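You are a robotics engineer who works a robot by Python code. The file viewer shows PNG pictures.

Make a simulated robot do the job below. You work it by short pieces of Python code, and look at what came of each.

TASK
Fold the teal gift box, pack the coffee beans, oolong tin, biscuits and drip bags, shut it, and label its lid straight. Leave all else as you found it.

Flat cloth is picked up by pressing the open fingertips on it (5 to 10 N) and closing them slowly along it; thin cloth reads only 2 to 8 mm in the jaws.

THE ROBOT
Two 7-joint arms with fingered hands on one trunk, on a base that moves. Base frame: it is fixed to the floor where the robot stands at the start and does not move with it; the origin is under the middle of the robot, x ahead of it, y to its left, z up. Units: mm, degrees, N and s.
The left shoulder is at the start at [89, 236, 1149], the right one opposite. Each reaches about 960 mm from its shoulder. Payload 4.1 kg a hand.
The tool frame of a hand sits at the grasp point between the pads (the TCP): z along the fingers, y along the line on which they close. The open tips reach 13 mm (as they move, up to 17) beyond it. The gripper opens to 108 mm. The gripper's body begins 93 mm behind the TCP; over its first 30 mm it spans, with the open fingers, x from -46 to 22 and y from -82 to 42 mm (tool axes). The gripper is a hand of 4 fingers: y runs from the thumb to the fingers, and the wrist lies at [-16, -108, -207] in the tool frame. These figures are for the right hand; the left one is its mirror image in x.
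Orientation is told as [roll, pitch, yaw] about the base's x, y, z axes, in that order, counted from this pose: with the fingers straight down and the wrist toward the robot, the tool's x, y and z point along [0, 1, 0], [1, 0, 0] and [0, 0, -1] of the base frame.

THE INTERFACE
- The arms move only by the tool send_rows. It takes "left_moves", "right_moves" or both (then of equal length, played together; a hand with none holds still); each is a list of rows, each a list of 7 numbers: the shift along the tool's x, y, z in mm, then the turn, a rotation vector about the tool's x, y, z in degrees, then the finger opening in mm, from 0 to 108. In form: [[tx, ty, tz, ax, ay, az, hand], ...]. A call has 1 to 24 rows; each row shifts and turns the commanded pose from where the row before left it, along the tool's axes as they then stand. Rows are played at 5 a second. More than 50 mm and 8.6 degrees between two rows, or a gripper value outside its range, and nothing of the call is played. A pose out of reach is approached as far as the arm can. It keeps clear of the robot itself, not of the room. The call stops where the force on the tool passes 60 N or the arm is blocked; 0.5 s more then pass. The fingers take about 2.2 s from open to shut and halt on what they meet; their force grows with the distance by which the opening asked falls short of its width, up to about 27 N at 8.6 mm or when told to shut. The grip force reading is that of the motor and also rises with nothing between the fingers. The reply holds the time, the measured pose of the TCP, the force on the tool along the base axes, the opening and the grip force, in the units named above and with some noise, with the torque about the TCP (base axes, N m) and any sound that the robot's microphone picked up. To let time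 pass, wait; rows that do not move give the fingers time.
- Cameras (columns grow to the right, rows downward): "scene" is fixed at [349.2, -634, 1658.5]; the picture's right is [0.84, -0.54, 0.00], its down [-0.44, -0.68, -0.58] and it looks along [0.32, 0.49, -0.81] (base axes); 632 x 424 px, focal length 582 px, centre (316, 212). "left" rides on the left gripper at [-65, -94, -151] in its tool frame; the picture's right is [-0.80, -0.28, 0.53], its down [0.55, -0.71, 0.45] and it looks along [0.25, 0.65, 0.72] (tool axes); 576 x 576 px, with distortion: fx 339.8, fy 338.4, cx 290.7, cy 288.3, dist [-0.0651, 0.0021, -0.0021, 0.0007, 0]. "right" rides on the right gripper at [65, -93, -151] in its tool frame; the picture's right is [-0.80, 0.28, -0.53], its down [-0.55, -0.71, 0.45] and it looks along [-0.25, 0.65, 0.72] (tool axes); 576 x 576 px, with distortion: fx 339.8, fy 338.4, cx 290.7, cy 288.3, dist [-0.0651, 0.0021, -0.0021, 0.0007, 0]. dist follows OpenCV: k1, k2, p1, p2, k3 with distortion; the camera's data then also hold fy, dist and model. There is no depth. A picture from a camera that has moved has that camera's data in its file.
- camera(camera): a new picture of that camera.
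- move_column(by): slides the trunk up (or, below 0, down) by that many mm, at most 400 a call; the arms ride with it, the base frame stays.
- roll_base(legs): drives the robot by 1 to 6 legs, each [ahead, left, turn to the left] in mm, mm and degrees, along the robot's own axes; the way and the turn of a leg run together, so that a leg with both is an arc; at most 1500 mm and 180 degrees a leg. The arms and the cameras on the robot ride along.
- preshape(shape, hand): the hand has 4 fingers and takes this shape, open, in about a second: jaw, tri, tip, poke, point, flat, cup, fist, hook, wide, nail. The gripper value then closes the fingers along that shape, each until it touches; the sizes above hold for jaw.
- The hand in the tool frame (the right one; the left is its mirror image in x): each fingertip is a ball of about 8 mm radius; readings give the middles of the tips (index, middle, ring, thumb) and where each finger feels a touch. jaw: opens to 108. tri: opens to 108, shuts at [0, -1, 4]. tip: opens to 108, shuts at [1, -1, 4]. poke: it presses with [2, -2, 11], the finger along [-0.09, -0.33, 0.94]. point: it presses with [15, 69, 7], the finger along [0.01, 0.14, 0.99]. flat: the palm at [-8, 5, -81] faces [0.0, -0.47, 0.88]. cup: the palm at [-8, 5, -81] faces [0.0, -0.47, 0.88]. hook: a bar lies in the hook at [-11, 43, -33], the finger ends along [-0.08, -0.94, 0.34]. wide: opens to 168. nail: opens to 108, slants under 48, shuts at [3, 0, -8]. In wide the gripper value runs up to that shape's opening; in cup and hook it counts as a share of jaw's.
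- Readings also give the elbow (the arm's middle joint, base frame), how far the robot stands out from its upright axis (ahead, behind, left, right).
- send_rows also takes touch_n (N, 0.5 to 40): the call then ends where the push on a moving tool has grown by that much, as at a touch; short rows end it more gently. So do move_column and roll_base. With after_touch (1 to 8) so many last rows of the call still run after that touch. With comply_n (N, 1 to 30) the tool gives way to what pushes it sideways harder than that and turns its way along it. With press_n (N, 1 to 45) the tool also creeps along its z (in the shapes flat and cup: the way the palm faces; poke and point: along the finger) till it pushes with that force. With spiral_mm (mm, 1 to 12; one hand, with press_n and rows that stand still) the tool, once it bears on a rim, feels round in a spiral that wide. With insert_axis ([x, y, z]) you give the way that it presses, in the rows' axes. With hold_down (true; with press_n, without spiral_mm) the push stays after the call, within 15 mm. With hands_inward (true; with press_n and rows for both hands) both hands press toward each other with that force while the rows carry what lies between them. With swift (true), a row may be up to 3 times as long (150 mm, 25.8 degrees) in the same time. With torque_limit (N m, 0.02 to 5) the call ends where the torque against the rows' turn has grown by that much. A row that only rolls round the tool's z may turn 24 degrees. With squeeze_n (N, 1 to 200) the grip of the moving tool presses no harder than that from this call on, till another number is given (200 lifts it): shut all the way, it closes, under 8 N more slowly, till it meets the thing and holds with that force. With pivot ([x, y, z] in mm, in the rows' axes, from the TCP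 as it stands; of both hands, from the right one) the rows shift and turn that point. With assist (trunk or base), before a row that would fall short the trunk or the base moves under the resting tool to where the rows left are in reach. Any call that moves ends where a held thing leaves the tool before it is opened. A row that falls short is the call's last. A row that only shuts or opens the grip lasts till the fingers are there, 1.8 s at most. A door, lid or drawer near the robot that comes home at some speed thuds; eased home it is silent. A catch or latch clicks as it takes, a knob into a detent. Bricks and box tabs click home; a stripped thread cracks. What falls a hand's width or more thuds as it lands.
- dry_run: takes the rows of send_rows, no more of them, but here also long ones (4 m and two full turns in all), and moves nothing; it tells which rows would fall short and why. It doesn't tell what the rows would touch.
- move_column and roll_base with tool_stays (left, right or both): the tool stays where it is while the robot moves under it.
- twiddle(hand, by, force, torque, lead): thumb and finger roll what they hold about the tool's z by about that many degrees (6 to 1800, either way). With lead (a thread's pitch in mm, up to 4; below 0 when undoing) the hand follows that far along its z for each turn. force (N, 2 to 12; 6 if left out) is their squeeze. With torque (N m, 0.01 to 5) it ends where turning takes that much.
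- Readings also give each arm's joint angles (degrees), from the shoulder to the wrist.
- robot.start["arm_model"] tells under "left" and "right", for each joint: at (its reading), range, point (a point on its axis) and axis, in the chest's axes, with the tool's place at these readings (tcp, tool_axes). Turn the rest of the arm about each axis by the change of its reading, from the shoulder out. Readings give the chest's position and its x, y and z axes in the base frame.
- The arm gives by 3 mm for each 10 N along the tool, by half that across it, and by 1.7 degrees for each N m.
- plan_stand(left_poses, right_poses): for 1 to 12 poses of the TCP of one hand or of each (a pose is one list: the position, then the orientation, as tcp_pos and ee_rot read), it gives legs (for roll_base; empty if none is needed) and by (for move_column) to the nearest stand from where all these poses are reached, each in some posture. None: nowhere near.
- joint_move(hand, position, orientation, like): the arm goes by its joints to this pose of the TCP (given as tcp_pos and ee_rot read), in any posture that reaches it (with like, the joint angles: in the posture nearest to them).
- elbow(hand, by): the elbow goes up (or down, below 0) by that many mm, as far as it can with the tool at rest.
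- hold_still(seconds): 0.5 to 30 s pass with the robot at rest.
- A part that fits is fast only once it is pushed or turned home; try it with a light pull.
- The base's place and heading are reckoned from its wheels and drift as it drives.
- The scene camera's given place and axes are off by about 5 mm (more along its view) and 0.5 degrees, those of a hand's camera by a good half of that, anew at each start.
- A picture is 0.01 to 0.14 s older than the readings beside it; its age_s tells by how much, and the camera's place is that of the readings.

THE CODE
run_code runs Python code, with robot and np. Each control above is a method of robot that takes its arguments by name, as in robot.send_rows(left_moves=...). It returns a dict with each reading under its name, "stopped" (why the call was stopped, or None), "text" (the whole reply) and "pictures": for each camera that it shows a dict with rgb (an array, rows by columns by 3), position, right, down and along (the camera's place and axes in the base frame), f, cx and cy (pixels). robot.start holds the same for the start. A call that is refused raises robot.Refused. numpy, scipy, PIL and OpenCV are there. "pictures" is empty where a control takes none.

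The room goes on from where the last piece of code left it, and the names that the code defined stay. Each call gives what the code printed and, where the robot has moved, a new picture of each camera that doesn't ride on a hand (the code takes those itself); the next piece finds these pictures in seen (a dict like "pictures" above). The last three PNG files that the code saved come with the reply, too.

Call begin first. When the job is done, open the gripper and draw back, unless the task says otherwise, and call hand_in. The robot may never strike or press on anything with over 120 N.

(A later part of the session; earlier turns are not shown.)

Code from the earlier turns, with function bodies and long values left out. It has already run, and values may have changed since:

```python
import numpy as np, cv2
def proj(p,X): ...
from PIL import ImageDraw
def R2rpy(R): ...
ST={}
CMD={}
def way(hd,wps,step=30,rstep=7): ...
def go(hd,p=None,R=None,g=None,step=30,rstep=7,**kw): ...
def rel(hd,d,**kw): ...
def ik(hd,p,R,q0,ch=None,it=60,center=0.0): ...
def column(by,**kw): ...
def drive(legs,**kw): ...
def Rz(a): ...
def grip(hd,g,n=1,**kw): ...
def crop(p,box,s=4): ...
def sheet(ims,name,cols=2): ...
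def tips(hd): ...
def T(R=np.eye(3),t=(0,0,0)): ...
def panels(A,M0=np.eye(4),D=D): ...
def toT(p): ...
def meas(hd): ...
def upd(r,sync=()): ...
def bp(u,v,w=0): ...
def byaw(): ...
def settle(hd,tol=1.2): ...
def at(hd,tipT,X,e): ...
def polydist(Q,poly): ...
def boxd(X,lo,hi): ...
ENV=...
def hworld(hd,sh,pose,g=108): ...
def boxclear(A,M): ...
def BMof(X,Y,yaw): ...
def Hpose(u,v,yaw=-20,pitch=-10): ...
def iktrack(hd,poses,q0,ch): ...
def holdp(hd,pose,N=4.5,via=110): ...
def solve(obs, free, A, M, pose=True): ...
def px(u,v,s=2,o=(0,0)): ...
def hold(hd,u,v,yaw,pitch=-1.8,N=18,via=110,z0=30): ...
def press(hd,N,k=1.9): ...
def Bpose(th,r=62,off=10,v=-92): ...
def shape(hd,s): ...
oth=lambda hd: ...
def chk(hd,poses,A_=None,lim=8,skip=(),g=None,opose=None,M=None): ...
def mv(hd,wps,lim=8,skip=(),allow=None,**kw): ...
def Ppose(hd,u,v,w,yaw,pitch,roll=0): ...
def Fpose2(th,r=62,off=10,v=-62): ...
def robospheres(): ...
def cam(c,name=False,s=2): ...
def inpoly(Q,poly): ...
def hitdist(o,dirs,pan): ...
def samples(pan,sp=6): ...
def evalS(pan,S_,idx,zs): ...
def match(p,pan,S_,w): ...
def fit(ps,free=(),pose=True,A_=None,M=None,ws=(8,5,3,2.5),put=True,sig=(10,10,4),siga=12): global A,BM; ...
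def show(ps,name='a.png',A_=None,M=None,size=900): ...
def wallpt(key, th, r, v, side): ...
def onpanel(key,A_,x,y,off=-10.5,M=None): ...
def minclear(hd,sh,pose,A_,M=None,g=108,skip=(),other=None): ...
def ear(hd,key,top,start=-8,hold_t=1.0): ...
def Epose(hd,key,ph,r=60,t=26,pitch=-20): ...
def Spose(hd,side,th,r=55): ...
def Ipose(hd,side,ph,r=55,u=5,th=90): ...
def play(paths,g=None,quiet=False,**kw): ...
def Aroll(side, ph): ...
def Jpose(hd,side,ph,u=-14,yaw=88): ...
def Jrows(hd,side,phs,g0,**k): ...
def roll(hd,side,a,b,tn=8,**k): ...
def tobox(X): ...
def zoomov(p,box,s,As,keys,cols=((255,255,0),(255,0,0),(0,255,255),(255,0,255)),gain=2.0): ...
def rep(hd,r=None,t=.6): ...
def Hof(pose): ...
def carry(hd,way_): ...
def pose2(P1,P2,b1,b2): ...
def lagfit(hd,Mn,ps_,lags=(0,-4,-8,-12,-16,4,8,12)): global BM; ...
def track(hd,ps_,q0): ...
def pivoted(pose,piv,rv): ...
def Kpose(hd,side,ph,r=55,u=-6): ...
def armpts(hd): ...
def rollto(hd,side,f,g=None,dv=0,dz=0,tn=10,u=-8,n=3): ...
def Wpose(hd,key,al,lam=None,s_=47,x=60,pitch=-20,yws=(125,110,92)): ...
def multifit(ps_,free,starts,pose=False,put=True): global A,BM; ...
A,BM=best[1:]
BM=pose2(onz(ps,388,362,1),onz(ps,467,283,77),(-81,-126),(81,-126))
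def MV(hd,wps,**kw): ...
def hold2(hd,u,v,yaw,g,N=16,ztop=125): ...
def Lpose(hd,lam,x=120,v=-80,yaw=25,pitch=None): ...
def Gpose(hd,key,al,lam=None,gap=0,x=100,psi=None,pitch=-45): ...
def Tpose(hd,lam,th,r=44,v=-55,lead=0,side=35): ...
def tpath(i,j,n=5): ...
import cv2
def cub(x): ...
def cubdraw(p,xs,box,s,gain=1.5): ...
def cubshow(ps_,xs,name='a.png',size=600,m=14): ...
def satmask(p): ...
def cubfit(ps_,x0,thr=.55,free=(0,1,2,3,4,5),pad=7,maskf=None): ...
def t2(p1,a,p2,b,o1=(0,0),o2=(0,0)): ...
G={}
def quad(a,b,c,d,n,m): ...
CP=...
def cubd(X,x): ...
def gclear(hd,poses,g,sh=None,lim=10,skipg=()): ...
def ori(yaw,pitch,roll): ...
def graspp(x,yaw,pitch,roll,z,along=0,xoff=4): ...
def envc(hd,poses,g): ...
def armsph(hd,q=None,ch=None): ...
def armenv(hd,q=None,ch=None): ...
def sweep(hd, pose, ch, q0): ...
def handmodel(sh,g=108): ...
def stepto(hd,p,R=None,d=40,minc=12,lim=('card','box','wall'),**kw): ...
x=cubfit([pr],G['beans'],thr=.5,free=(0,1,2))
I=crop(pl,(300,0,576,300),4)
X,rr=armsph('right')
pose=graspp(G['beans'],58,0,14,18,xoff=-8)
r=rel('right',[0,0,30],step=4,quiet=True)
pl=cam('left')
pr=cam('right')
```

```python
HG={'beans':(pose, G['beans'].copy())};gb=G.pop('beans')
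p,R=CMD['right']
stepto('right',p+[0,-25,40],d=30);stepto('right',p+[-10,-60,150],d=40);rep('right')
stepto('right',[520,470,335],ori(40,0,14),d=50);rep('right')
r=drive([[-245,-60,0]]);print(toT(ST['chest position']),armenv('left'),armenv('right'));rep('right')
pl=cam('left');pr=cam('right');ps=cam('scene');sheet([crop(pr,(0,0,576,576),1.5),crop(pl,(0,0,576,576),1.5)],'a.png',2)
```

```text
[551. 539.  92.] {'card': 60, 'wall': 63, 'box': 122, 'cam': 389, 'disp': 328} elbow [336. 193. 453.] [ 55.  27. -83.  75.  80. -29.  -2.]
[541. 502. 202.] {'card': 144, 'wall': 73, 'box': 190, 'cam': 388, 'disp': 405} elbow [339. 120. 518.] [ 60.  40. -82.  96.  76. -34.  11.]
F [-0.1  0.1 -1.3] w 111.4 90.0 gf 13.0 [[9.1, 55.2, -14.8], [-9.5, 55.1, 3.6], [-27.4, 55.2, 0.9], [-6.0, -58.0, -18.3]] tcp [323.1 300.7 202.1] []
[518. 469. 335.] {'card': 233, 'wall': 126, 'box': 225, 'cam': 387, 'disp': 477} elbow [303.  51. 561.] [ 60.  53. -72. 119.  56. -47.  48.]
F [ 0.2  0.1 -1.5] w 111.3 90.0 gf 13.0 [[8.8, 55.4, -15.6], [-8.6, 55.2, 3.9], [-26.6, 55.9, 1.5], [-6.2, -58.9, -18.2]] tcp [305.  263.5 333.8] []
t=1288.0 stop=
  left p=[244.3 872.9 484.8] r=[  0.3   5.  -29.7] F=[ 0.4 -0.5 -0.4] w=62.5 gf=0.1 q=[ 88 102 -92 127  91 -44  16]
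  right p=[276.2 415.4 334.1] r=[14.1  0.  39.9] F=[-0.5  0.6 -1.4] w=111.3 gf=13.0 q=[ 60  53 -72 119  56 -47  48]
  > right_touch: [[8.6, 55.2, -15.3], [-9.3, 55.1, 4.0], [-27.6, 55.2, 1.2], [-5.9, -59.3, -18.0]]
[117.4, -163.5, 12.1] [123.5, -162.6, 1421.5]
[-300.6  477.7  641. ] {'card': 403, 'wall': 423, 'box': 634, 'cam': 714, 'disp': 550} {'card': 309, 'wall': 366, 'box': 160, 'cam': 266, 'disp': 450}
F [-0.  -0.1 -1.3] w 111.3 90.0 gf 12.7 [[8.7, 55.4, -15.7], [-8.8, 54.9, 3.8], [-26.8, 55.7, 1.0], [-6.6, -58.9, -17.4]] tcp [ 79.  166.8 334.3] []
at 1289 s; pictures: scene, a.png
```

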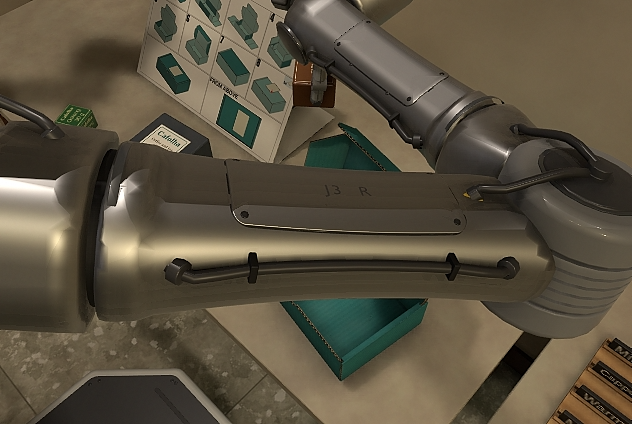

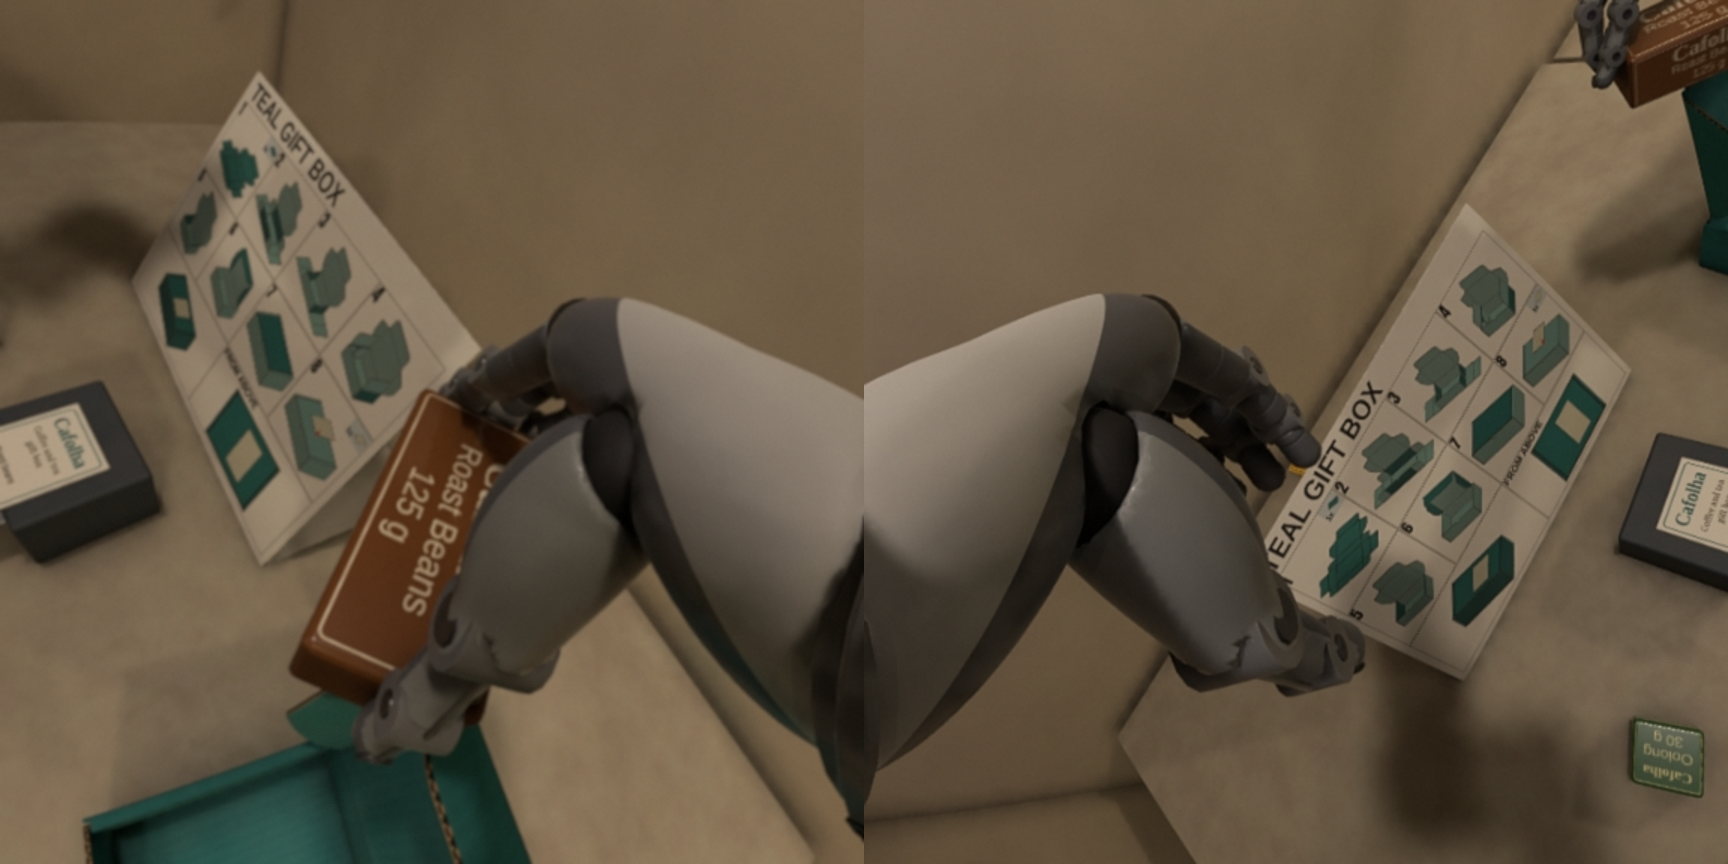

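```python
def inhand(hd,gpose,x):
    return np.linalg.inv(Hof(gpose))@T(Rz(x[2]),[x[0],x[1],0])
def handfor(Gi,X,Y,yaw,z=0):
    M=T(Rz(yaw),[X,Y,z])@np.linalg.inv(Gi);return (M[:3,3],M[:3,:3])
Gi=inhand('right',*HG['beans'])
tp=handfor(Gi,125,510,12,0)
print(tp[0],R2rpy(tp[1]));print(chk('right',[(tp[0]+[0,0,z],tp[1]) for z in range(0,300,15)],g=135,lim=30))
stepto('right',[150,500,335],tp[1],d=50)
column(-130)
stepto('right',tp[0]+[0,0,25],tp[1],d=45);settle('right')
r=rel('right',[0,0,-32],step=2,touch_n=2.5,quiet=True);rep('right',r)
```

```text
[123.4 516.8  22.8] [14.   0.  13.5]
{'table': (16.0, 'rtip', 0)}
[149. 502. 335.] {'card': 378, 'wall': 521, 'box': 166, 'cam': 299, 'disp': 398} elbow [ 66.  79. 452.] [ 50.  35. -76. 138.  20. -88.  94.]
t=1295.2 stop=
  left p=[242.9 872.2 354.9] r=[  0.2   5.  -29.7] F=[ 0.2  0.8 -1. ] w=62.5 gf=0.2 q=[ 88 102 -92 127  91 -44  16]
  right p=[150.7 501.3 205. ] r=[14.   0.1 13.7] F=[ 0.3 -0.1 -1.1] w=111.2 gf=12.7 q=[ 50  36 -76 138  20 -88  94]
  > right_touch: [[8.1, 54.9, -13.7], [-8.6, 55.9, 3.8], [-26.8, 55.1, 1.2], [-6.0, -58.7, -18.3]]
[124. 515.  49.] {'card': 262, 'wall': 558, 'box': 92, 'cam': 396, 'disp': 156} elbow [ -0.  88. 240.] [ 37.  31. -87. 120.  -1. -74.  95.]
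t=1305.3 stop=stopped in row 13 (right hand): the force on the tool changed by as mu
  right p=[124.6 514.7  27.6] r=[13.9 -0.1 13.3] F=[ 0.8  0.1 -0.3] w=111.2 gf=12.9 q=[ 36  30 -88 118  -2 -71  96]
  > right_touch: [[9.4, 54.6, -13.5], [-9.0, 55.5, 4.3], [-27.4, 55.6, 0.6], [-5.9, -59.5, -18.2]]
F [ 0.5  0.3 -0.3] w 111.2 90.0 gf 13.3 [[8.8, 55.3, -14.2], [-9.2, 55.0, 4.0], [-26.5, 55.3, 1.3], [-5.7, -58.8, -17.7]] tcp [-88.5 236.3  27.6] []
at 1306 s; pictures: scene
```

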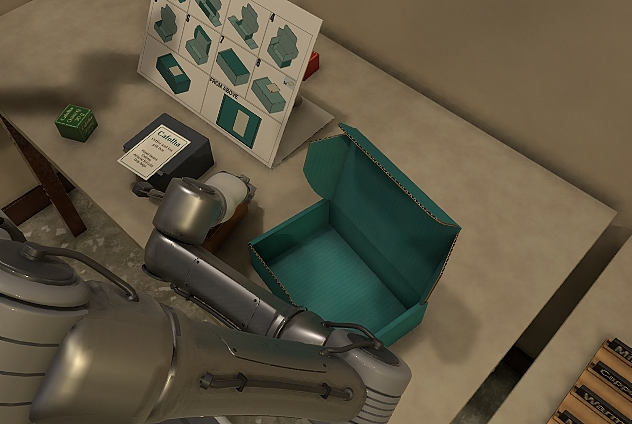

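```python
r=rel('right',[0,0,-1.5],quiet=True);r=grip('right',120,2);r=grip('right',140,2);rep('right',r)
G['beans']=np.array([125,510,12,116,56,36.])
p,R=CMD['right'];stepto('right',p+[0,0,70],d=35)
stepto('right',[110,300,260],[0,0,20],d=50);r=shape('right','jaw')
stepto('right',[110,0,260],[0,-10,25],d=50)
stepto('left',[150,640,300],[0,0,-60],d=50);stepto('left',[125,510,160],[0,0,-78],d=50);settle('left')
pl=cam('left');pr=cam('right');ps=cam('scene')
x=cubfit([pl],G['beans'],thr=.5,free=(0,1,2),pad=12);sheet([crop(pl,(0,0,576,576),1.3),cubshow([pl],[x],None,749)[0]],'a.png',2)
_,Ms=fit([ps],[],put=False);_,Ml_=fit([pl],[],put=False);_,Mr_=fit([pr],[],put=False)
```

```text
right grip 120 -> 119.6 0.1 [[8.6, 68.1, -0.2], [-8.9, 68.0, 1.8], [-26.4, 67.3, -3.2], [-8.8, -67.7, -1.6]]
right grip 140 -> 139.3 0.1 [[8.5, 78.0, -6.3], [-9.2, 76.8, -6.6], [-27.0, 78.4, -10.4], [-9.0, -76.0, -4.4]]
F [-0.  -0.1  0.1] w 139.3 140.0 gf 0.0 None tcp [-88.9 236.9  26.4] []
[125. 516.  94.] {'card': 283, 'wall': 556, 'box': 106, 'cam': 394, 'disp': 188} elbow [ 20.  89. 262.] [ 40.  32. -85. 127.   4. -79.  94.]
NOT MOVED right right hand would fall short: row 1 (row 1: the arm would meet the robot's body; short by 45.0 mm and 3.0 degrees; another posture of the arm reaches the last pose; with assist the robot looks for a place from which the rows are in reach)
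Traceback (most recent call last):
  File "code195", line 4, in <module>
    stepto('right',[110,300,260],[0,0,20],d=50);r=shape('right','jaw')
    ~~~~~~^^^^^^^^^^^^^^^^^^^^^^^^^^^^^^^^^^^^^
  File "code189", line 6, in stepto
    r=MV(hd,[w],**{'step':15,'rstep':4,**kw})
  File "code155", line 3, in MV
    if r is None or r['bad']: raise RuntimeError('move refused or stopped')
                              ^^^^^^^^^^^^^^^^^^^^^^^^^^^^^^^^^^^^^^^^^^^^^
RuntimeError: move refused or stopped
at 1318 s; pictures: scene
```

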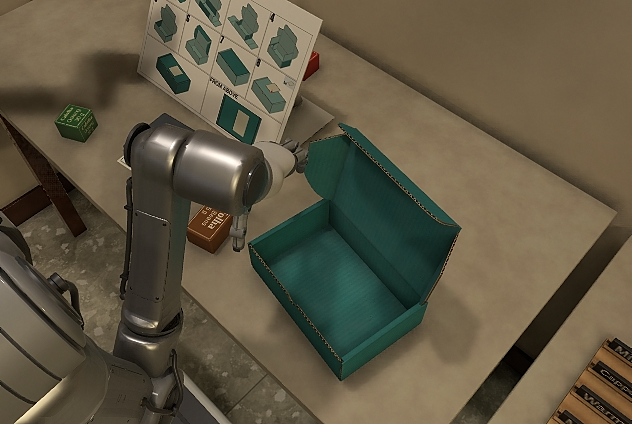

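```python
print(meas('right')[0]);r=shape('right','jaw')
r=drive([[-130,-50,0]]);print(toT(ST['chest position']))
stepto('right',[60,200,230],[0,0,25],d=50)
stepto('right',[90,-20,250],[0,-10,30],d=50)
stepto('left',[130,640,280],[0,0,-60],d=50);stepto('left',[125,510,160],[0,0,-78],d=50);settle('left')
pl=cam('left');pr=cam('right');ps=cam('scene')
x=cubfit([pl],G['beans'],thr=.5,free=(0,1,2),pad=12);sheet([crop(pl,(0,0,576,576),1.3),cubshow([pl],[x],None,749)[0]],'a.png',2)
_,Ms=fit([ps],[],put=False);_,Ml_=fit([pl],[],put=False);_,Mr_=fit([pr],[],put=False)
```

```text
[115.1 372.2 204.5]
right jaw [[8.6, 60.4, 3.5], [-8.6, 61.8, 4.3], [-27.9, 63.0, 0.3], [-8.9, -61.3, 1.6]] 103.5
t=1320.4 stop=
  left p=[114.4 826.2 354.3] r=[  0.2   5.  -29.8] F=[-0.4  0.2  0. ] w=62.5 gf=0.0 q=[ 88 102 -92 127  91 -44  16]
  right p=[-15.4 324.7 205.5] r=[ 4.8 -0.1 17.7] F=[-0.2  0.5  0.2] w=103.6 gf=0.1 q=[   5   -8  -26  144   -6 -114    5]
[0.7, -242.1, 12.2] [6.4, -236.9, 1290.4]
[-431.3  431.3  509.9]
[ 61. 199. 231.] {'card': 539, 'wall': 622, 'box': 204, 'cam': 405, 'disp': 509} elbow [-235.   57.  173.] [  15.   22.   -9.  141.   31. -109.   12.]
[ 91. -21. 249.] {'card': 713, 'wall': 611, 'box': 279, 'cam': 398, 'disp': 681} elbow [-308.  -72.  238.] [  6.  41.  21. 123.  66. -88. -14.]
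[130. 638. 281.] {'card': 324, 'wall': 515, 'box': 368, 'cam': 734, 'disp': 317} elbow [-134.  979.  600.] [ 84.  80. -94. 128.  85. -32.   7.]
[123. 508. 161.] {'card': 253, 'wall': 497, 'box': 204, 'cam': 734, 'disp': 198} elbow [-36. 893. 511.] [ 76.  57. -96. 118.  73. -28.   4.]
[127.9 507.5  13.4 116.   56.   36. ] med 1.32
fit [166.1 267.1 -10.5] {} [306] med 0.44
fit [165.4 262.9 -10.6] {} [178] med 0.3
fit [167.3 263.2 -11.3] {} [269] med 0.52
at 1342 s; pictures: scene, a.png
```

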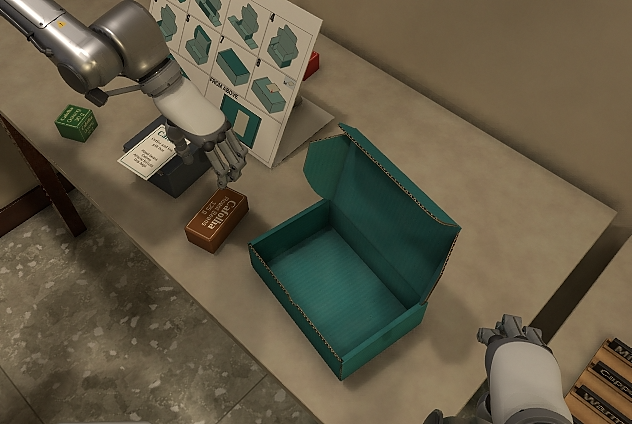

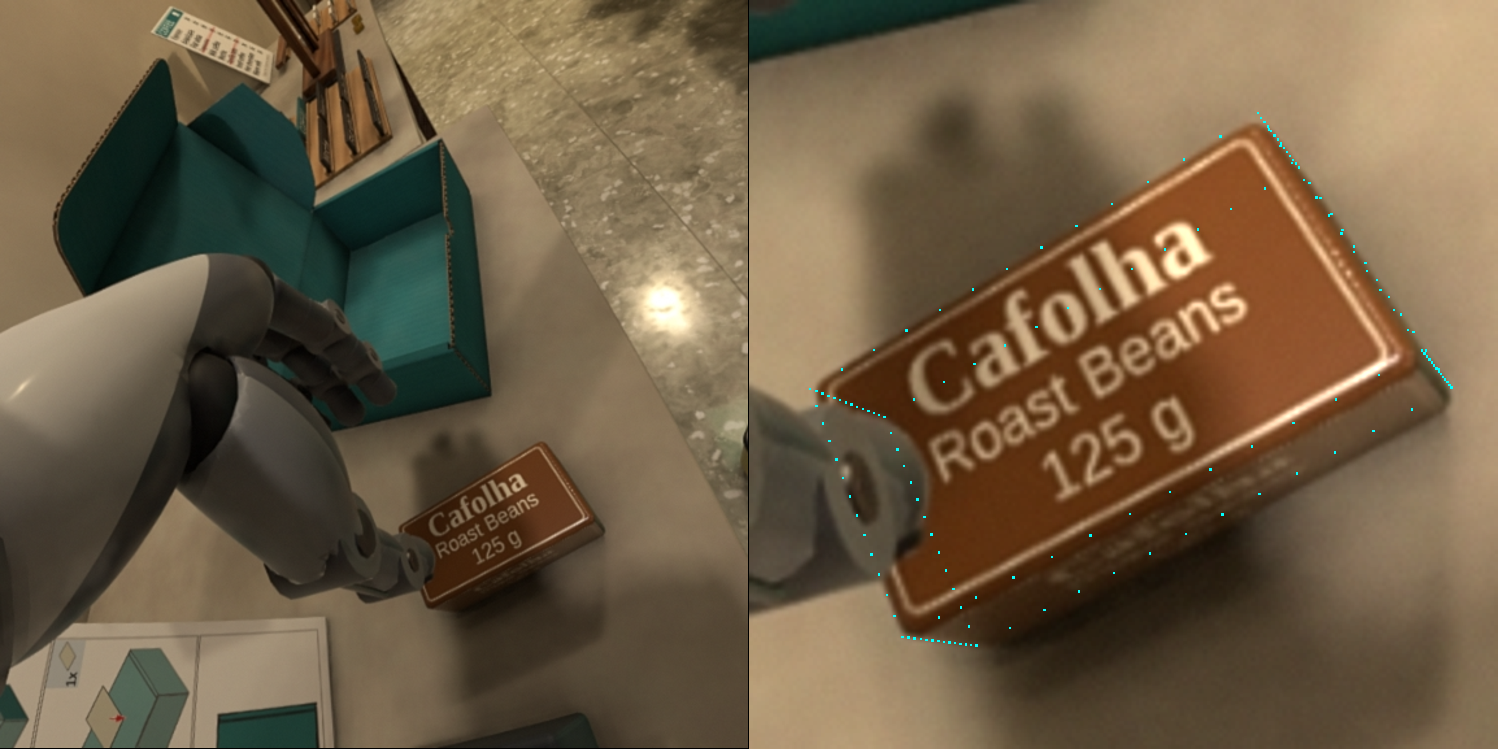

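```python
fit([pl,pr],['lid','tuck','WL','WR','F']);G['beans']=np.array([127.5,508,12.5,116,56,36.])
gp=graspp(G['beans'],12.5-90,0,0,21,along=-4,xoff=6);Gi=inhand('left',gp,G['beans'])
def inbox(Gi,u,v,rel_=0): 
    X=bp(u,v);return handfor(Gi,X[0],X[1],byaw()+rel_,2)
tp=inbox(Gi,0,-42);print(tobox(tp[0]),R2rpy(tp[1]))
print(chk('left',[(tp[0]+[0,0,z],tp[1]) for z in range(0,140,10)],g=64,lim=20))
r=grip('left',80,2)
stepto('left',gp[0]+[0,0,45],gp[1]);stepto('left',*gp,d=50,step=4,touch_n=3,allow=5);settle('left')
r=grip('left',62,1);r=grip('left',35,3,squeeze_n=11);rep('left',r);print(tips('left'))
r=rel('left',[0,0,20],step=4,quiet=True);rep('left',r)
gb=G.pop('beans');print(chk('left',way('left',[(gp[0]+[0,0,105],None),(tp[0]+[0,0,105],tp[1])],10,4),g=56,lim=20))
```

```text
fit [165.8 263.2 -10.8] {'lid': -14.9, 'tuck': 62.9, 'WL': 68.4, 'WR': 62.2, 'F': 88.6} [205, 258] med 0.48
[[-10. -42.  26.]] [   0.     0.  -100.8]
{'base': (12.0, 'mtip', 0), 'FR': (19.0, 'm1', 0), 'BR': (17.0, 'm1', 0), 'R': (17.0, 'm1', 0), 'Rs': (11.0, 'm1', 1), 'Ri': (8.0, 'm1', 0), 'tuck': (1.0, 'wrist', 4), 'table': (14.0, 'mtip', 0)}
left grip 80 -> 81.4 0.0 [[-8.5, 47.7, 4.6], [9.1, 47.9, 4.1], [26.2, 47.9, 0.0], [4.9, -46.7, 3.2]]
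[119. 505.  70.] {'card': 213, 'wall': 502, 'box': 183, 'cam': 736, 'disp': 108} elbow [-33. 881. 446.] [ 66.  51. -97. 110.  63. -24.   5.]
[119. 504.  26.] {'card': 190, 'wall': 500, 'box': 163, 'cam': 737, 'disp': 64} elbow [-36. 871. 416.] [ 62.  48. -98. 104.  62. -22.   3.]
left grip 62 -> 61.5 0.1 [[-9.0, 38.9, 4.8], [10.2, 38.8, 3.6], [27.3, 39.3, -0.8], [4.1, -37.6, 2.7]]
left grip 35 -> 52.2 11.3 [[-8.6, 33.8, 4.1], [10.2, 34.0, 4.1], [26.9, 34.2, 0.2], [3.0, -35.4, 2.8]]
F [ 0.4 -0.1 -0.3] w 52.5 35.0 gf 10.9 [[-9.3, 29.8, 3.3], [9.8, 28.8, 4.4], [26.7, 27.8, -0.6], [2.8, -28.0, 2.7]] tcp [-93.9 228.7  25. ] []
[[115.4 470.5  20.8]
 [133.8 474.5  20.7]
 [150.1 478.   24.5]
 [111.2 540.5  22.4]]
F [-0.2  0.  -1.3] w 52.5 35.0 gf 10.8 [[-8.9, 28.7, 4.1], [10.0, 28.3, 4.6], [26.8, 28.0, 0.6], [3.1, -28.6, 2.4]] tcp [-94.8 228.9  43.4] []
{}
at 1357 s; pictures: scene
```

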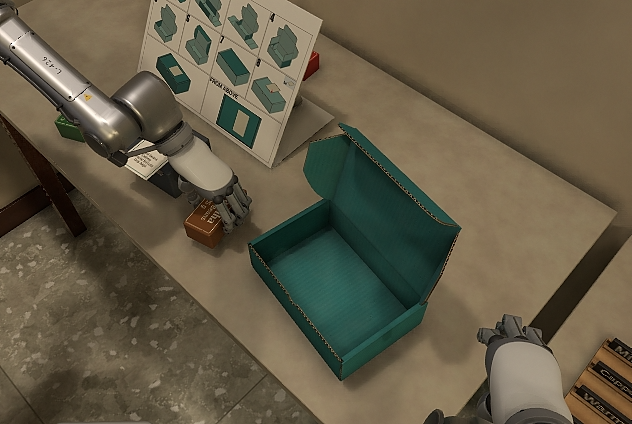

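```python
def itemclear(poses,Gi,x,skip=('base',)):
    V=cub([0,0,0,*x[3:6]]);E=[(0,1),(1,2),(2,3),(3,0),(4,5),(5,6),(6,7),(7,4),(0,4),(1,5),(2,6),(3,7)];L_=np.vstack([np.linspace(V[i],V[j],14) for i,j in E]);pan=panels(A,BM);out={}
    for i,ps_ in enumerate(poses):
        M=Hof(ps_)@Gi;X=L_@M[:3,:3].T+M[:3,3]
        ds={k:polydist((X-Mk[:3,3])@Mk[:3,:3],poly).min() for k,(Mk,poly) in pan.items() if k not in skip};ds.update({k:cubd(X,y).min() for k,y in G.items()});ds['card']=np.linalg.norm(X[:,None]-CP,axis=2).min();ds['disp']=boxd(X,*ENV['disp']).min()
        for k,d in ds.items():
            if d<15 and(k not in out or d<out[k][0]): out[k]=(round(d),i)
    return out
uu_,vv_=BM[:3,0],BM[:3,1]
tp=inbox(Gi,-7,-42)
wps=[(gp[0]+[0,0,105],None),(inbox(Gi,-35,150)[0]+[0,0,105],tp[1]),(inbox(Gi,-35,-42)[0]+[0,0,105],tp[1]),(tp[0]+[0,0,92],tp[1]),(tp[0]+[0,0,12],tp[1])]
pth=way('left',wps,10,4);print(itemclear(pth,Gi,gb),chk('left',pth,g=56,lim=15))
for w in wps[:-1]: stepto('left',*w,d=60,allow=5,minc=5)
settle('left');stepto('left',*wps[-1],d=45,allow=3,minc=3,step=5,touch_n=3)
r=rel('left',[0,0,-18],step=1.5,touch_n=2,quiet=True);rep('left',r)
```

```text
{} {'tuck': (8.0, 'wrist', 47), 'Ri': (10.0, 'm1', 50), 'Rs': (13.0, 'm1', 49)}
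[117. 505. 130.] {'card': 243, 'wall': 503, 'box': 197, 'cam': 735, 'disp': 169} elbow [-34. 893. 485.] [ 72.  55. -96. 116.  67. -28.   7.]
[150. 418. 129.] {'card': 195, 'wall': 432, 'box': 96, 'cam': 733, 'disp': 197} elbow [ 19. 789. 483.] [ 77.  39. -90.  97. 107. -38. -40.]
[115. 232. 130.] {'card': 299, 'wall': 466, 'box': 53, 'cam': 633, 'disp': 309} elbow [ 37. 630. 478.] [ 84.  16. -94.  85. 100. -33. -23.]
[142. 226. 118.] {'card': 277, 'wall': 439, 'box': 23, 'cam': 643, 'disp': 295} elbow [ 35. 618. 455.] [ 81.  13. -90.  76. 104. -38. -32.]
[141. 225.  37.] {'card': 246, 'wall': 439, 'box': 23, 'cam': 700, 'disp': 235} elbow [ 11. 596. 394.] [ 73.   7. -90.  65. 103. -38. -41.]
t=1376.6 stop=stopped in row 9 (left hand): the force on the tool changed by as much
  left p=[142.3 225.2  26.4] r=[  -0.1   -0.1 -100.6] F=[-0.2  0.  -1.3] w=51.9 gf=10.6 q=[ 72   6 -90  63 103 -38 -42]
  > left_touch: [[-9.9, 28.3, 4.7], [10.4, 27.9, 4.2], [26.8, 27.9, -0.6], [3.1, -29.4, 2.9]]
F [ 0.4  0.  -0.7] w 51.9 35.0 gf 11.1 [[-8.3, 28.4, 3.7], [10.2, 28.2, 4.1], [26.5, 27.4, 0.1], [2.8, -28.7, 2.6]] tcp [-16.  -41.6  26.5] []
at 1377 s; pictures: scene
```

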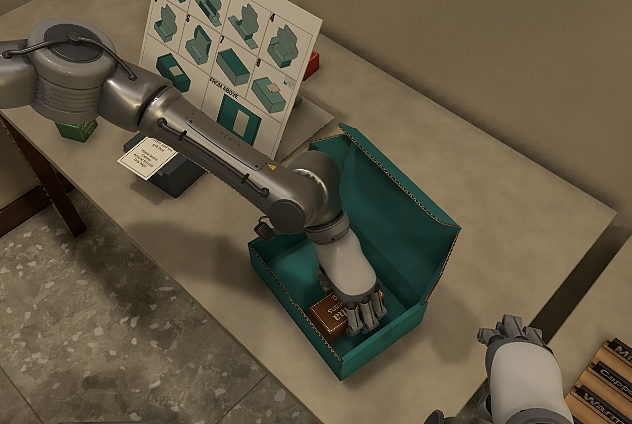

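```python
r=rel('left',[0,0,-1],quiet=True);r=grip('left',64,3);rep('left',r)
X=bp(-7,-42);G['beans']=np.array([X[0],X[1],byaw(),116,56,36,2.])
p,R=CMD['left'];stepto('left',p+[0,0,42],step=5,allow=3,minc=3);r=grip('left',16,3)
def pushpose(k,u,vface,pitch=-8,z=17,g=16,yawrel=-90):
    R=ori(byaw()+yawrel,pitch,0);x=G[k].copy();c=bp(0,vface-x[4]/2);x[:3]=[*bp(tobox([x[0],x[1],0])[0][0],vface-x[4]/2)[:2],byaw()]
    lo,hi=vface,vface+90
    for _ in range(14):
        m=(lo+hi)/2;n,X,rr=hworld('left','jaw',(bp(u,m,z),R),g)
        if (cubd(X,x)-rr).min()<0: lo=m
        else: hi=m
    return (bp(u,hi,z),R)
p0=pushpose('beans',-16,-14+8);p1=pushpose('beans',-16,-50);print(tobox(p0[0]),tobox(p1[0]))
wps=[(p0[0]+[0,0,50],p0[1]),p0,p1];print(chk('left',way('left',wps,6,4),lim=15),gclear('left',way('left',wps[:2],6,4),16))
```

```text
left grip 64 -> 64.2 0.0 [[-9.7, 38.4, 3.5], [10.1, 38.6, 5.5], [26.9, 40.0, 0.1], [4.1, -40.1, 2.7]]
F [-0.3 -0.4  0.1] w 64.2 64.0 gf 0.1 None tcp [-17.3 -40.6  26.1] []
[141. 226.  69.] {'card': 259, 'wall': 440, 'box': 24, 'cam': 678, 'disp': 254} elbow [ 22. 607. 414.] [ 76.  10. -89.  70. 101. -38. -36.]
left grip 16 -> 16.7 0.0 [[-10.1, 14.8, 4.4], [10.0, 16.1, 4.0], [27.4, 16.2, 0.2], [-0.6, -17.5, 3.1]]
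[[-16.   35.7  17. ]] [[-16.   -8.3  17. ]]
{'tuck': (7.0, 'wrist', 0), 'WL': (-13.0, 'wrist', 27), 'base': (3.0, 'ttip', 21), 'table': (5.0, 'ttip', 21)} {'beans': (6, 'm1', 21)}
at 1385 s; pictures: scene
```

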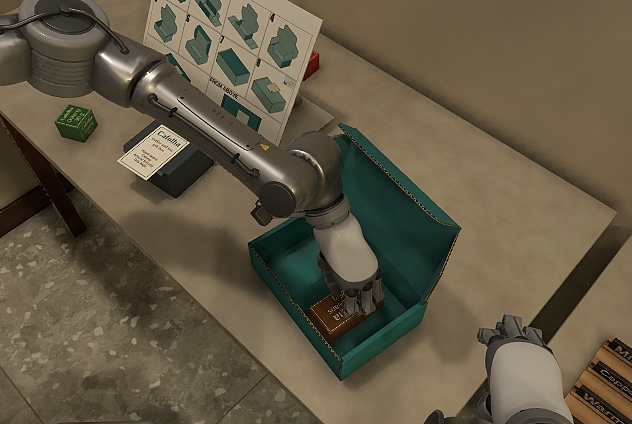

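```python
def pushpose(k,u,vface,pitch=-6,z=19,g=16,yawrel=-90,roll=9):
    R=ori(byaw()+yawrel,pitch,roll);x=G[k].copy();x[:3]=[*bp(tobox([x[0],x[1],0])[0][0],vface-x[4]/2)[:2],byaw()]
    lo,hi=vface,vface+90
    for _ in range(14):
        m=(lo+hi)/2;n,X,rr=hworld('left','jaw',(bp(u,m,z),R),g)
        if (cubd(X,x)-rr).min()<0: lo=m
        else: hi=m
    return (bp(u,hi,z),R)
p0=pushpose('beans',-15,-14+8);p1=pushpose('beans',-15,-49);print(tobox(p0[0]),tobox(p1[0]))
wps=[(p0[0]+[0,0,50],p0[1]),p0,p1];c=chk('left',way('left',wps,6,4),lim=15);print(c,gclear('left',way('left',wps[:2],6,4),16))
stepto('left',*wps[0],allow=3,minc=3);stepto('left',*p0,d=60,step=4,touch_n=3,allow=2,minc=3);settle('left')
r=go('left',*p1,step=3,touch_n=5,quiet=True);rep('left',r)
r=rel('left',6*vv_,quiet=True);stepto('left',CMD['left'][0]+[0,0,110]-25*uu_,allow=2,minc=3)
stepto('left',bp(-45,20,170),[0,5,byaw()-70],allow=3,minc=3);settle('left')
pl=cam('left');pr=cam('right');ps=cam('scene');fit([pl,pr],[])
X=bp(-7,-77);G['beans'][:3]=[X[0],X[1],byaw()];sheet([crop(pl,(0,0,576,576),1.3),cubshow([pl],[G['beans']],None,749,m=30)[0]],'a.png',2)
```

```text
[[-15.   35.8  19. ]] [[-15.   -7.2  19. ]]
{'tuck': (9.0, 'wrist', 0), 'base': (6.0, 'ttip', 21), 'table': (7.0, 'ttip', 21)} {'beans': (6, 'm1', 21)}
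[156. 302.  71.] {'card': 211, 'wall': 455, 'box': 34, 'cam': 732, 'disp': 209} elbow [ 28. 708. 420.] [ 73.  24. -93.  87.  92. -24. -35.]
[157. 302.  19.] {'card': 190, 'wall': 454, 'box': 21, 'cam': 733, 'disp': 175} elbow [ 17. 691. 387.] [ 68.  21. -93.  80.  95. -24. -42.]
F [0.1 1.1 0.8] w 15.4 16.0 gf 0.1 [None, [8.8, 48.4, -20.9], None, None] tcp [-14.8  -7.8  18.6] []
[126. 268. 129.] {'card': 275, 'wall': 486, 'box': 73, 'cam': 692, 'disp': 261} elbow [ 35. 704. 455.] [ 78.  25. -95.  96.  78. -24. -13.]
[127. 289. 171.] {'card': 306, 'wall': 488, 'box': 90, 'cam': 646, 'disp': 310} elbow [ 39. 699. 494.] [ 83.  26. -93. 100.  72. -39.  17.]
fit [165.9 263.3 -10.7] {} [120, 223] med 0.44
at 1406 s; pictures: scene, a.png
```

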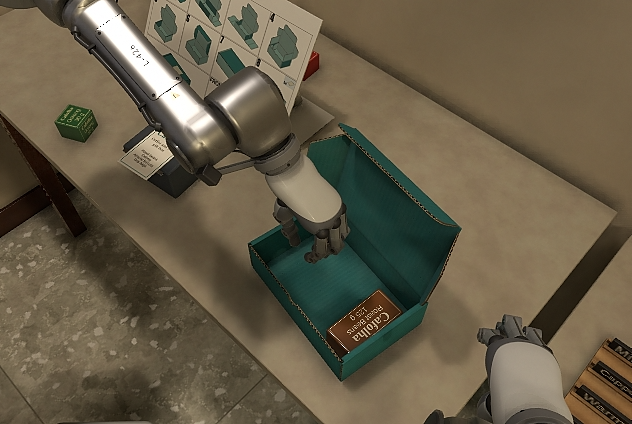

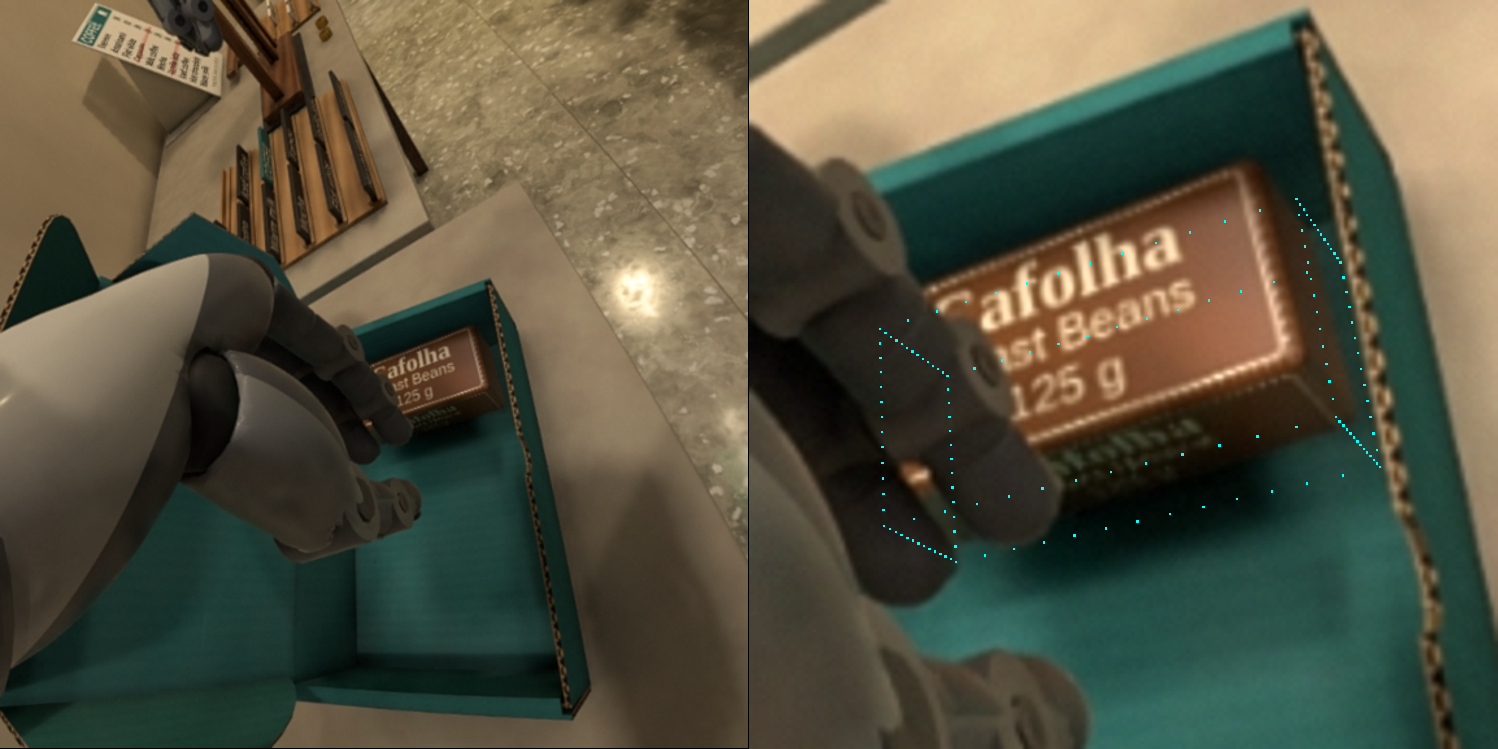

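```python
def warm(p):
    f=cv2.GaussianBlur(p['rgb'].astype(np.float32),(0,0),.6);return f[...,0]>f[...,1]*1.12
def gbox(k):
    x=G[k];V=tobox(cub(x)[:4]);print(k,'centre',tobox([x[0],x[1],0])[0][:2].round(1),'yaw',round(x[2]-byaw(),1),'u',V[:,0].min().round(),V[:,0].max().round(),'v',V[:,1].min().round(),V[:,1].max().round())
stepto('left',bp(-10,5,200),[0,14,byaw()-75],allow=3,minc=3);settle('left');pl2=cam('left');ps=cam('scene')
X=bp(-12,-88);G['beans'][:3]=[X[0],X[1],byaw()+3]
G['beans']=cubfit([pl,pl2],G['beans'],free=(0,1,2),maskf=warm,pad=8);gbox('beans')
cubshow([pl,pl2,ps],[G['beans']],'a.png',640,m=25)
```

```text
[157. 270. 199.] {'card': 320, 'wall': 450, 'box': 79, 'cam': 585, 'disp': 369} elbow [ 46. 634. 529.] [ 90.  19. -91.  86.  92. -49.   0.]
[148.2 177.1  -8.1 116.   56.   36.    2. ] med 1.37
beans centre [ -1.4 -88. ] yaw 2.6 u -61.0 58.0 v -119.0 -57.0
at 1410 s; pictures: scene, a.png
```

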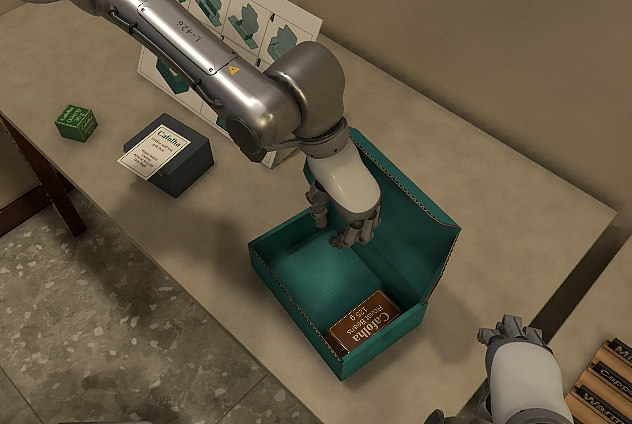

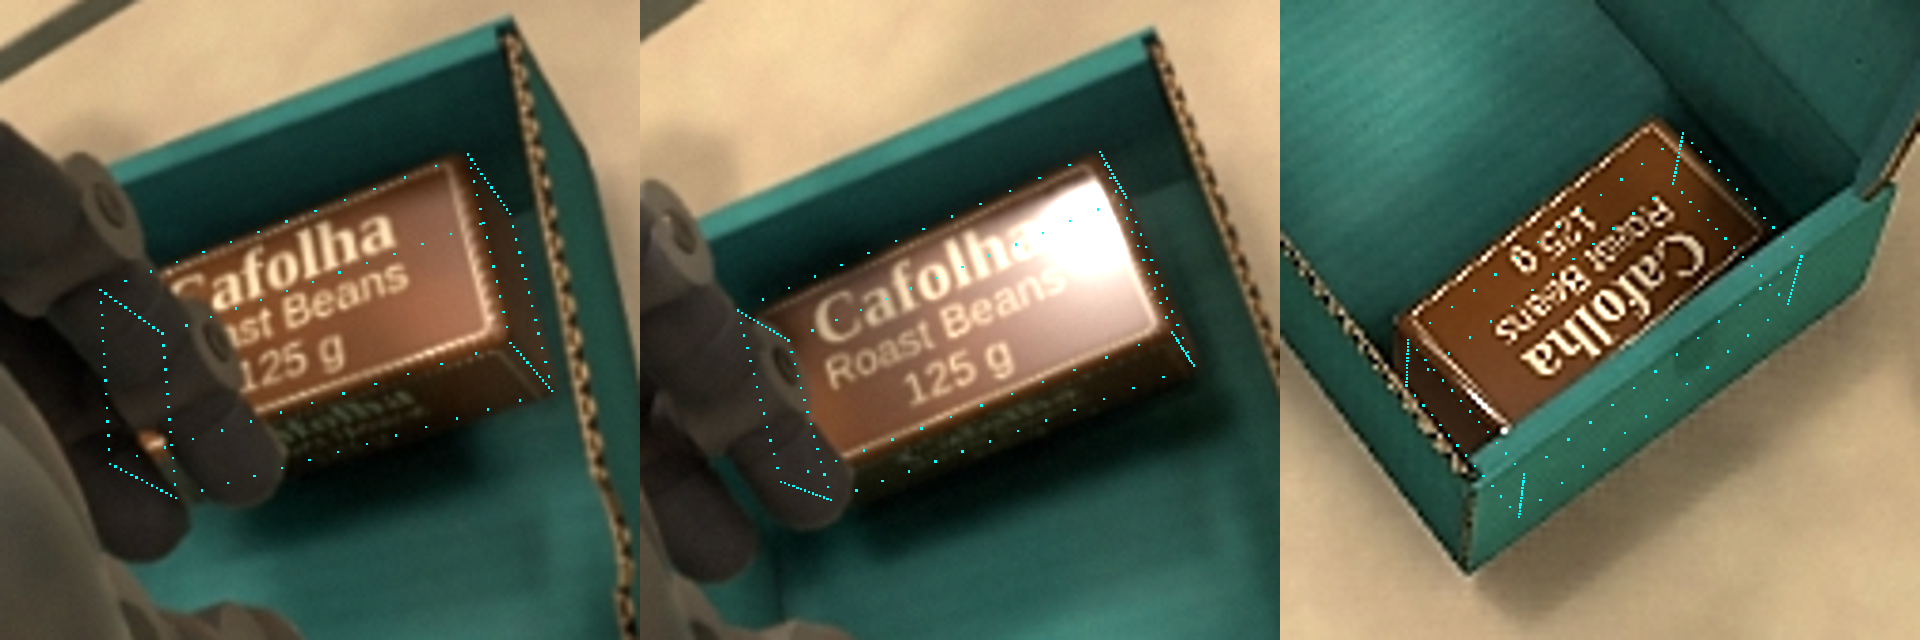

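```python
X=bp(-1.5,-85);G['beans'][:3]=[X[0],X[1],byaw()+2.6]
r=shape('left','point')
Rp=ori(byaw()-80,12,4);dp=at('left',[15,66,2],bp(-6,-82,38+8),Rp)
wps=[(dp[0]+[0,0,70],Rp),(dp[0]+[0,0,10],Rp)];print(chk('left',way('left',wps+[dp],6,4),lim=15),tobox(dp[0]))
for w in wps: stepto('left',*w,allow=5,minc=5)
settle('left');r=rel('left',[0,0,-18],step=1.5,touch_n=2,quiet=True);rep('left',r);r=press('left',3.5,1.5)
r=rel('left',9*vv_,step=1.5,quiet=True);rep('left',r)
r=rel('left',[0,0,25],step=5,quiet=True);stepto('left',bp(-10,5,200),[0,14,byaw()-75],allow=3,minc=3);settle('left');pl3=cam('left');ps=cam('scene')
cubshow([pl2,pl3,ps],[G['beans']],'a.png',640,m=25)
```

```text
left point [[-14.8, 69.0, -0.2], [11.1, -7.1, -54.9], [27.4, -11.5, -64.0], [-11.0, 35.4, -28.4]] 0.0
{} [[ -2.5 -16.5  62.7]]
[160. 247. 133.] {'card': 311, 'wall': 456, 'box': 38, 'cam': 625, 'disp': 320} elbow [ 37. 610. 482.] [ 86.  14. -94.  81.  86. -43.  -6.]
[162. 247.  74.] {'card': 290, 'wall': 454, 'box': 30, 'cam': 670, 'disp': 277} elbow [ 29. 599. 443.] [ 81.  10. -97.  74.  85. -40. -10.]
t=1418.9 stop=stopped in row 5 (left hand): the force on the tool changed by as much
  left p=[160.1 249.9  68.2] r=[  3.8  12.4 -90.8] F=[ 0.1  0.1 -0.3] w=103.5 gf=0.1 q=[ 80   9 -97  74  85 -40 -10]
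  > left_touch: [[-20.0, 72.9, 5.7], -, -, -]
F [-0.1  0.3  1. ] w 0.0 108.0 gf 0.1 [[-19.0, 73.1, 6.3], None, None, None] tcp [ -3.2 -14.1  68.2] []
t=1421.0 stop=
  left p=[161.5 248.6  68.5] r=[  3.8  12.1 -90.8] F=[-0.4 -0.   3. ] w=104.0 gf=0.0 q=[ 80   9 -97  73  85 -40 -10]
  > left_mean force: [-0.01, 0.41, 3.18]
  > left_touch: [[-19.9, 73.3, 5.4], -, -, -]
  > right_mean force: [-0.02, 0.27, -0.07]
F [-0.2 -0.3  3.5] w 0.0 108.0 gf 0.2 [[-19.3, 73.0, 6.4], None, None, None] tcp [-1.8 -6.8 68.2] []
[156. 269. 202.] {'card': 323, 'wall': 451, 'box': 82, 'cam': 581, 'disp': 372} elbow [ 43. 630. 531.] [ 91.  19. -91.  86.  92. -49.  -0.]
at 1430 s; pictures: scene, a.png
```

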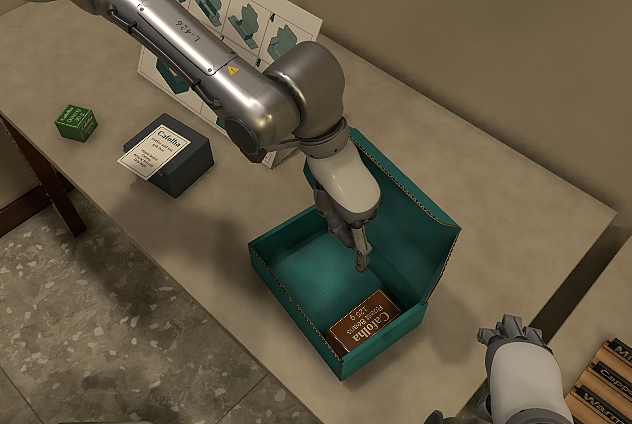

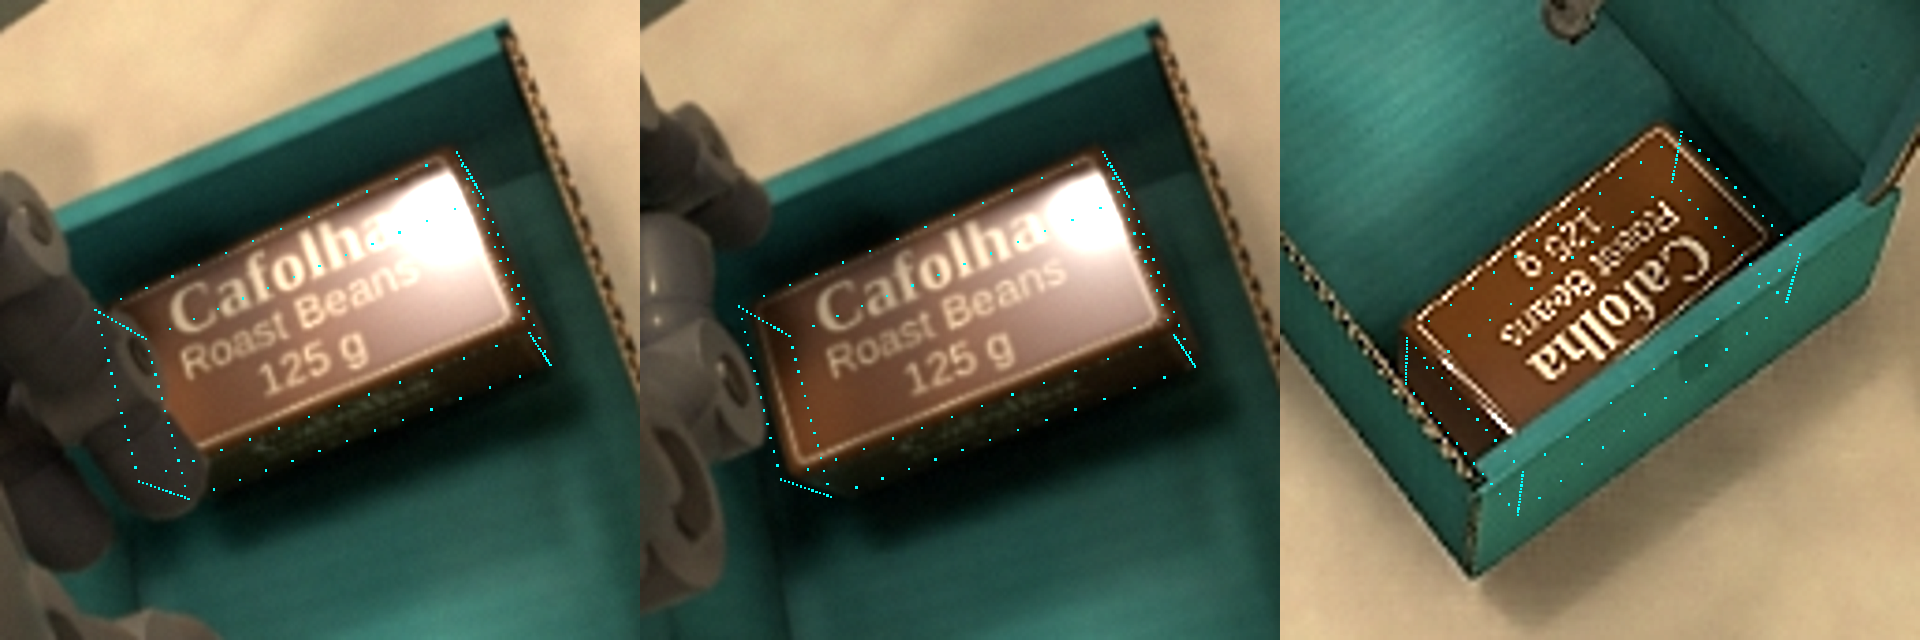

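```python
stepto('left',bp(-35,-47,175),[0,0,byaw()],allow=3,minc=3);settle('left');pl4=cam('left');pr=cam('right');fit([pl4,pr],[])
x=G['beans'].copy();x[5]=43
cubshow([pl4,pl3],[x],'a.png',900,m=25)
uv=proj(pl4,cub(x));c=(uv.min(0)+uv.max(0))/2;print(c,np.ptp(uv,axis=0))
```

```text
[123. 223. 178.] {'card': 363, 'wall': 558, 'box': 146, 'cam': 538, 'disp': 297} elbow [ 28. 595. 451.] [ 82.  10. -93.  98.  39. -80. 106.]
fit [166.6 262.5 -10.8] {} [155, 226] med 0.49
[411.5 359.9] [136.4 151.3]
at 1439 s; pictures: scene, a.png
```

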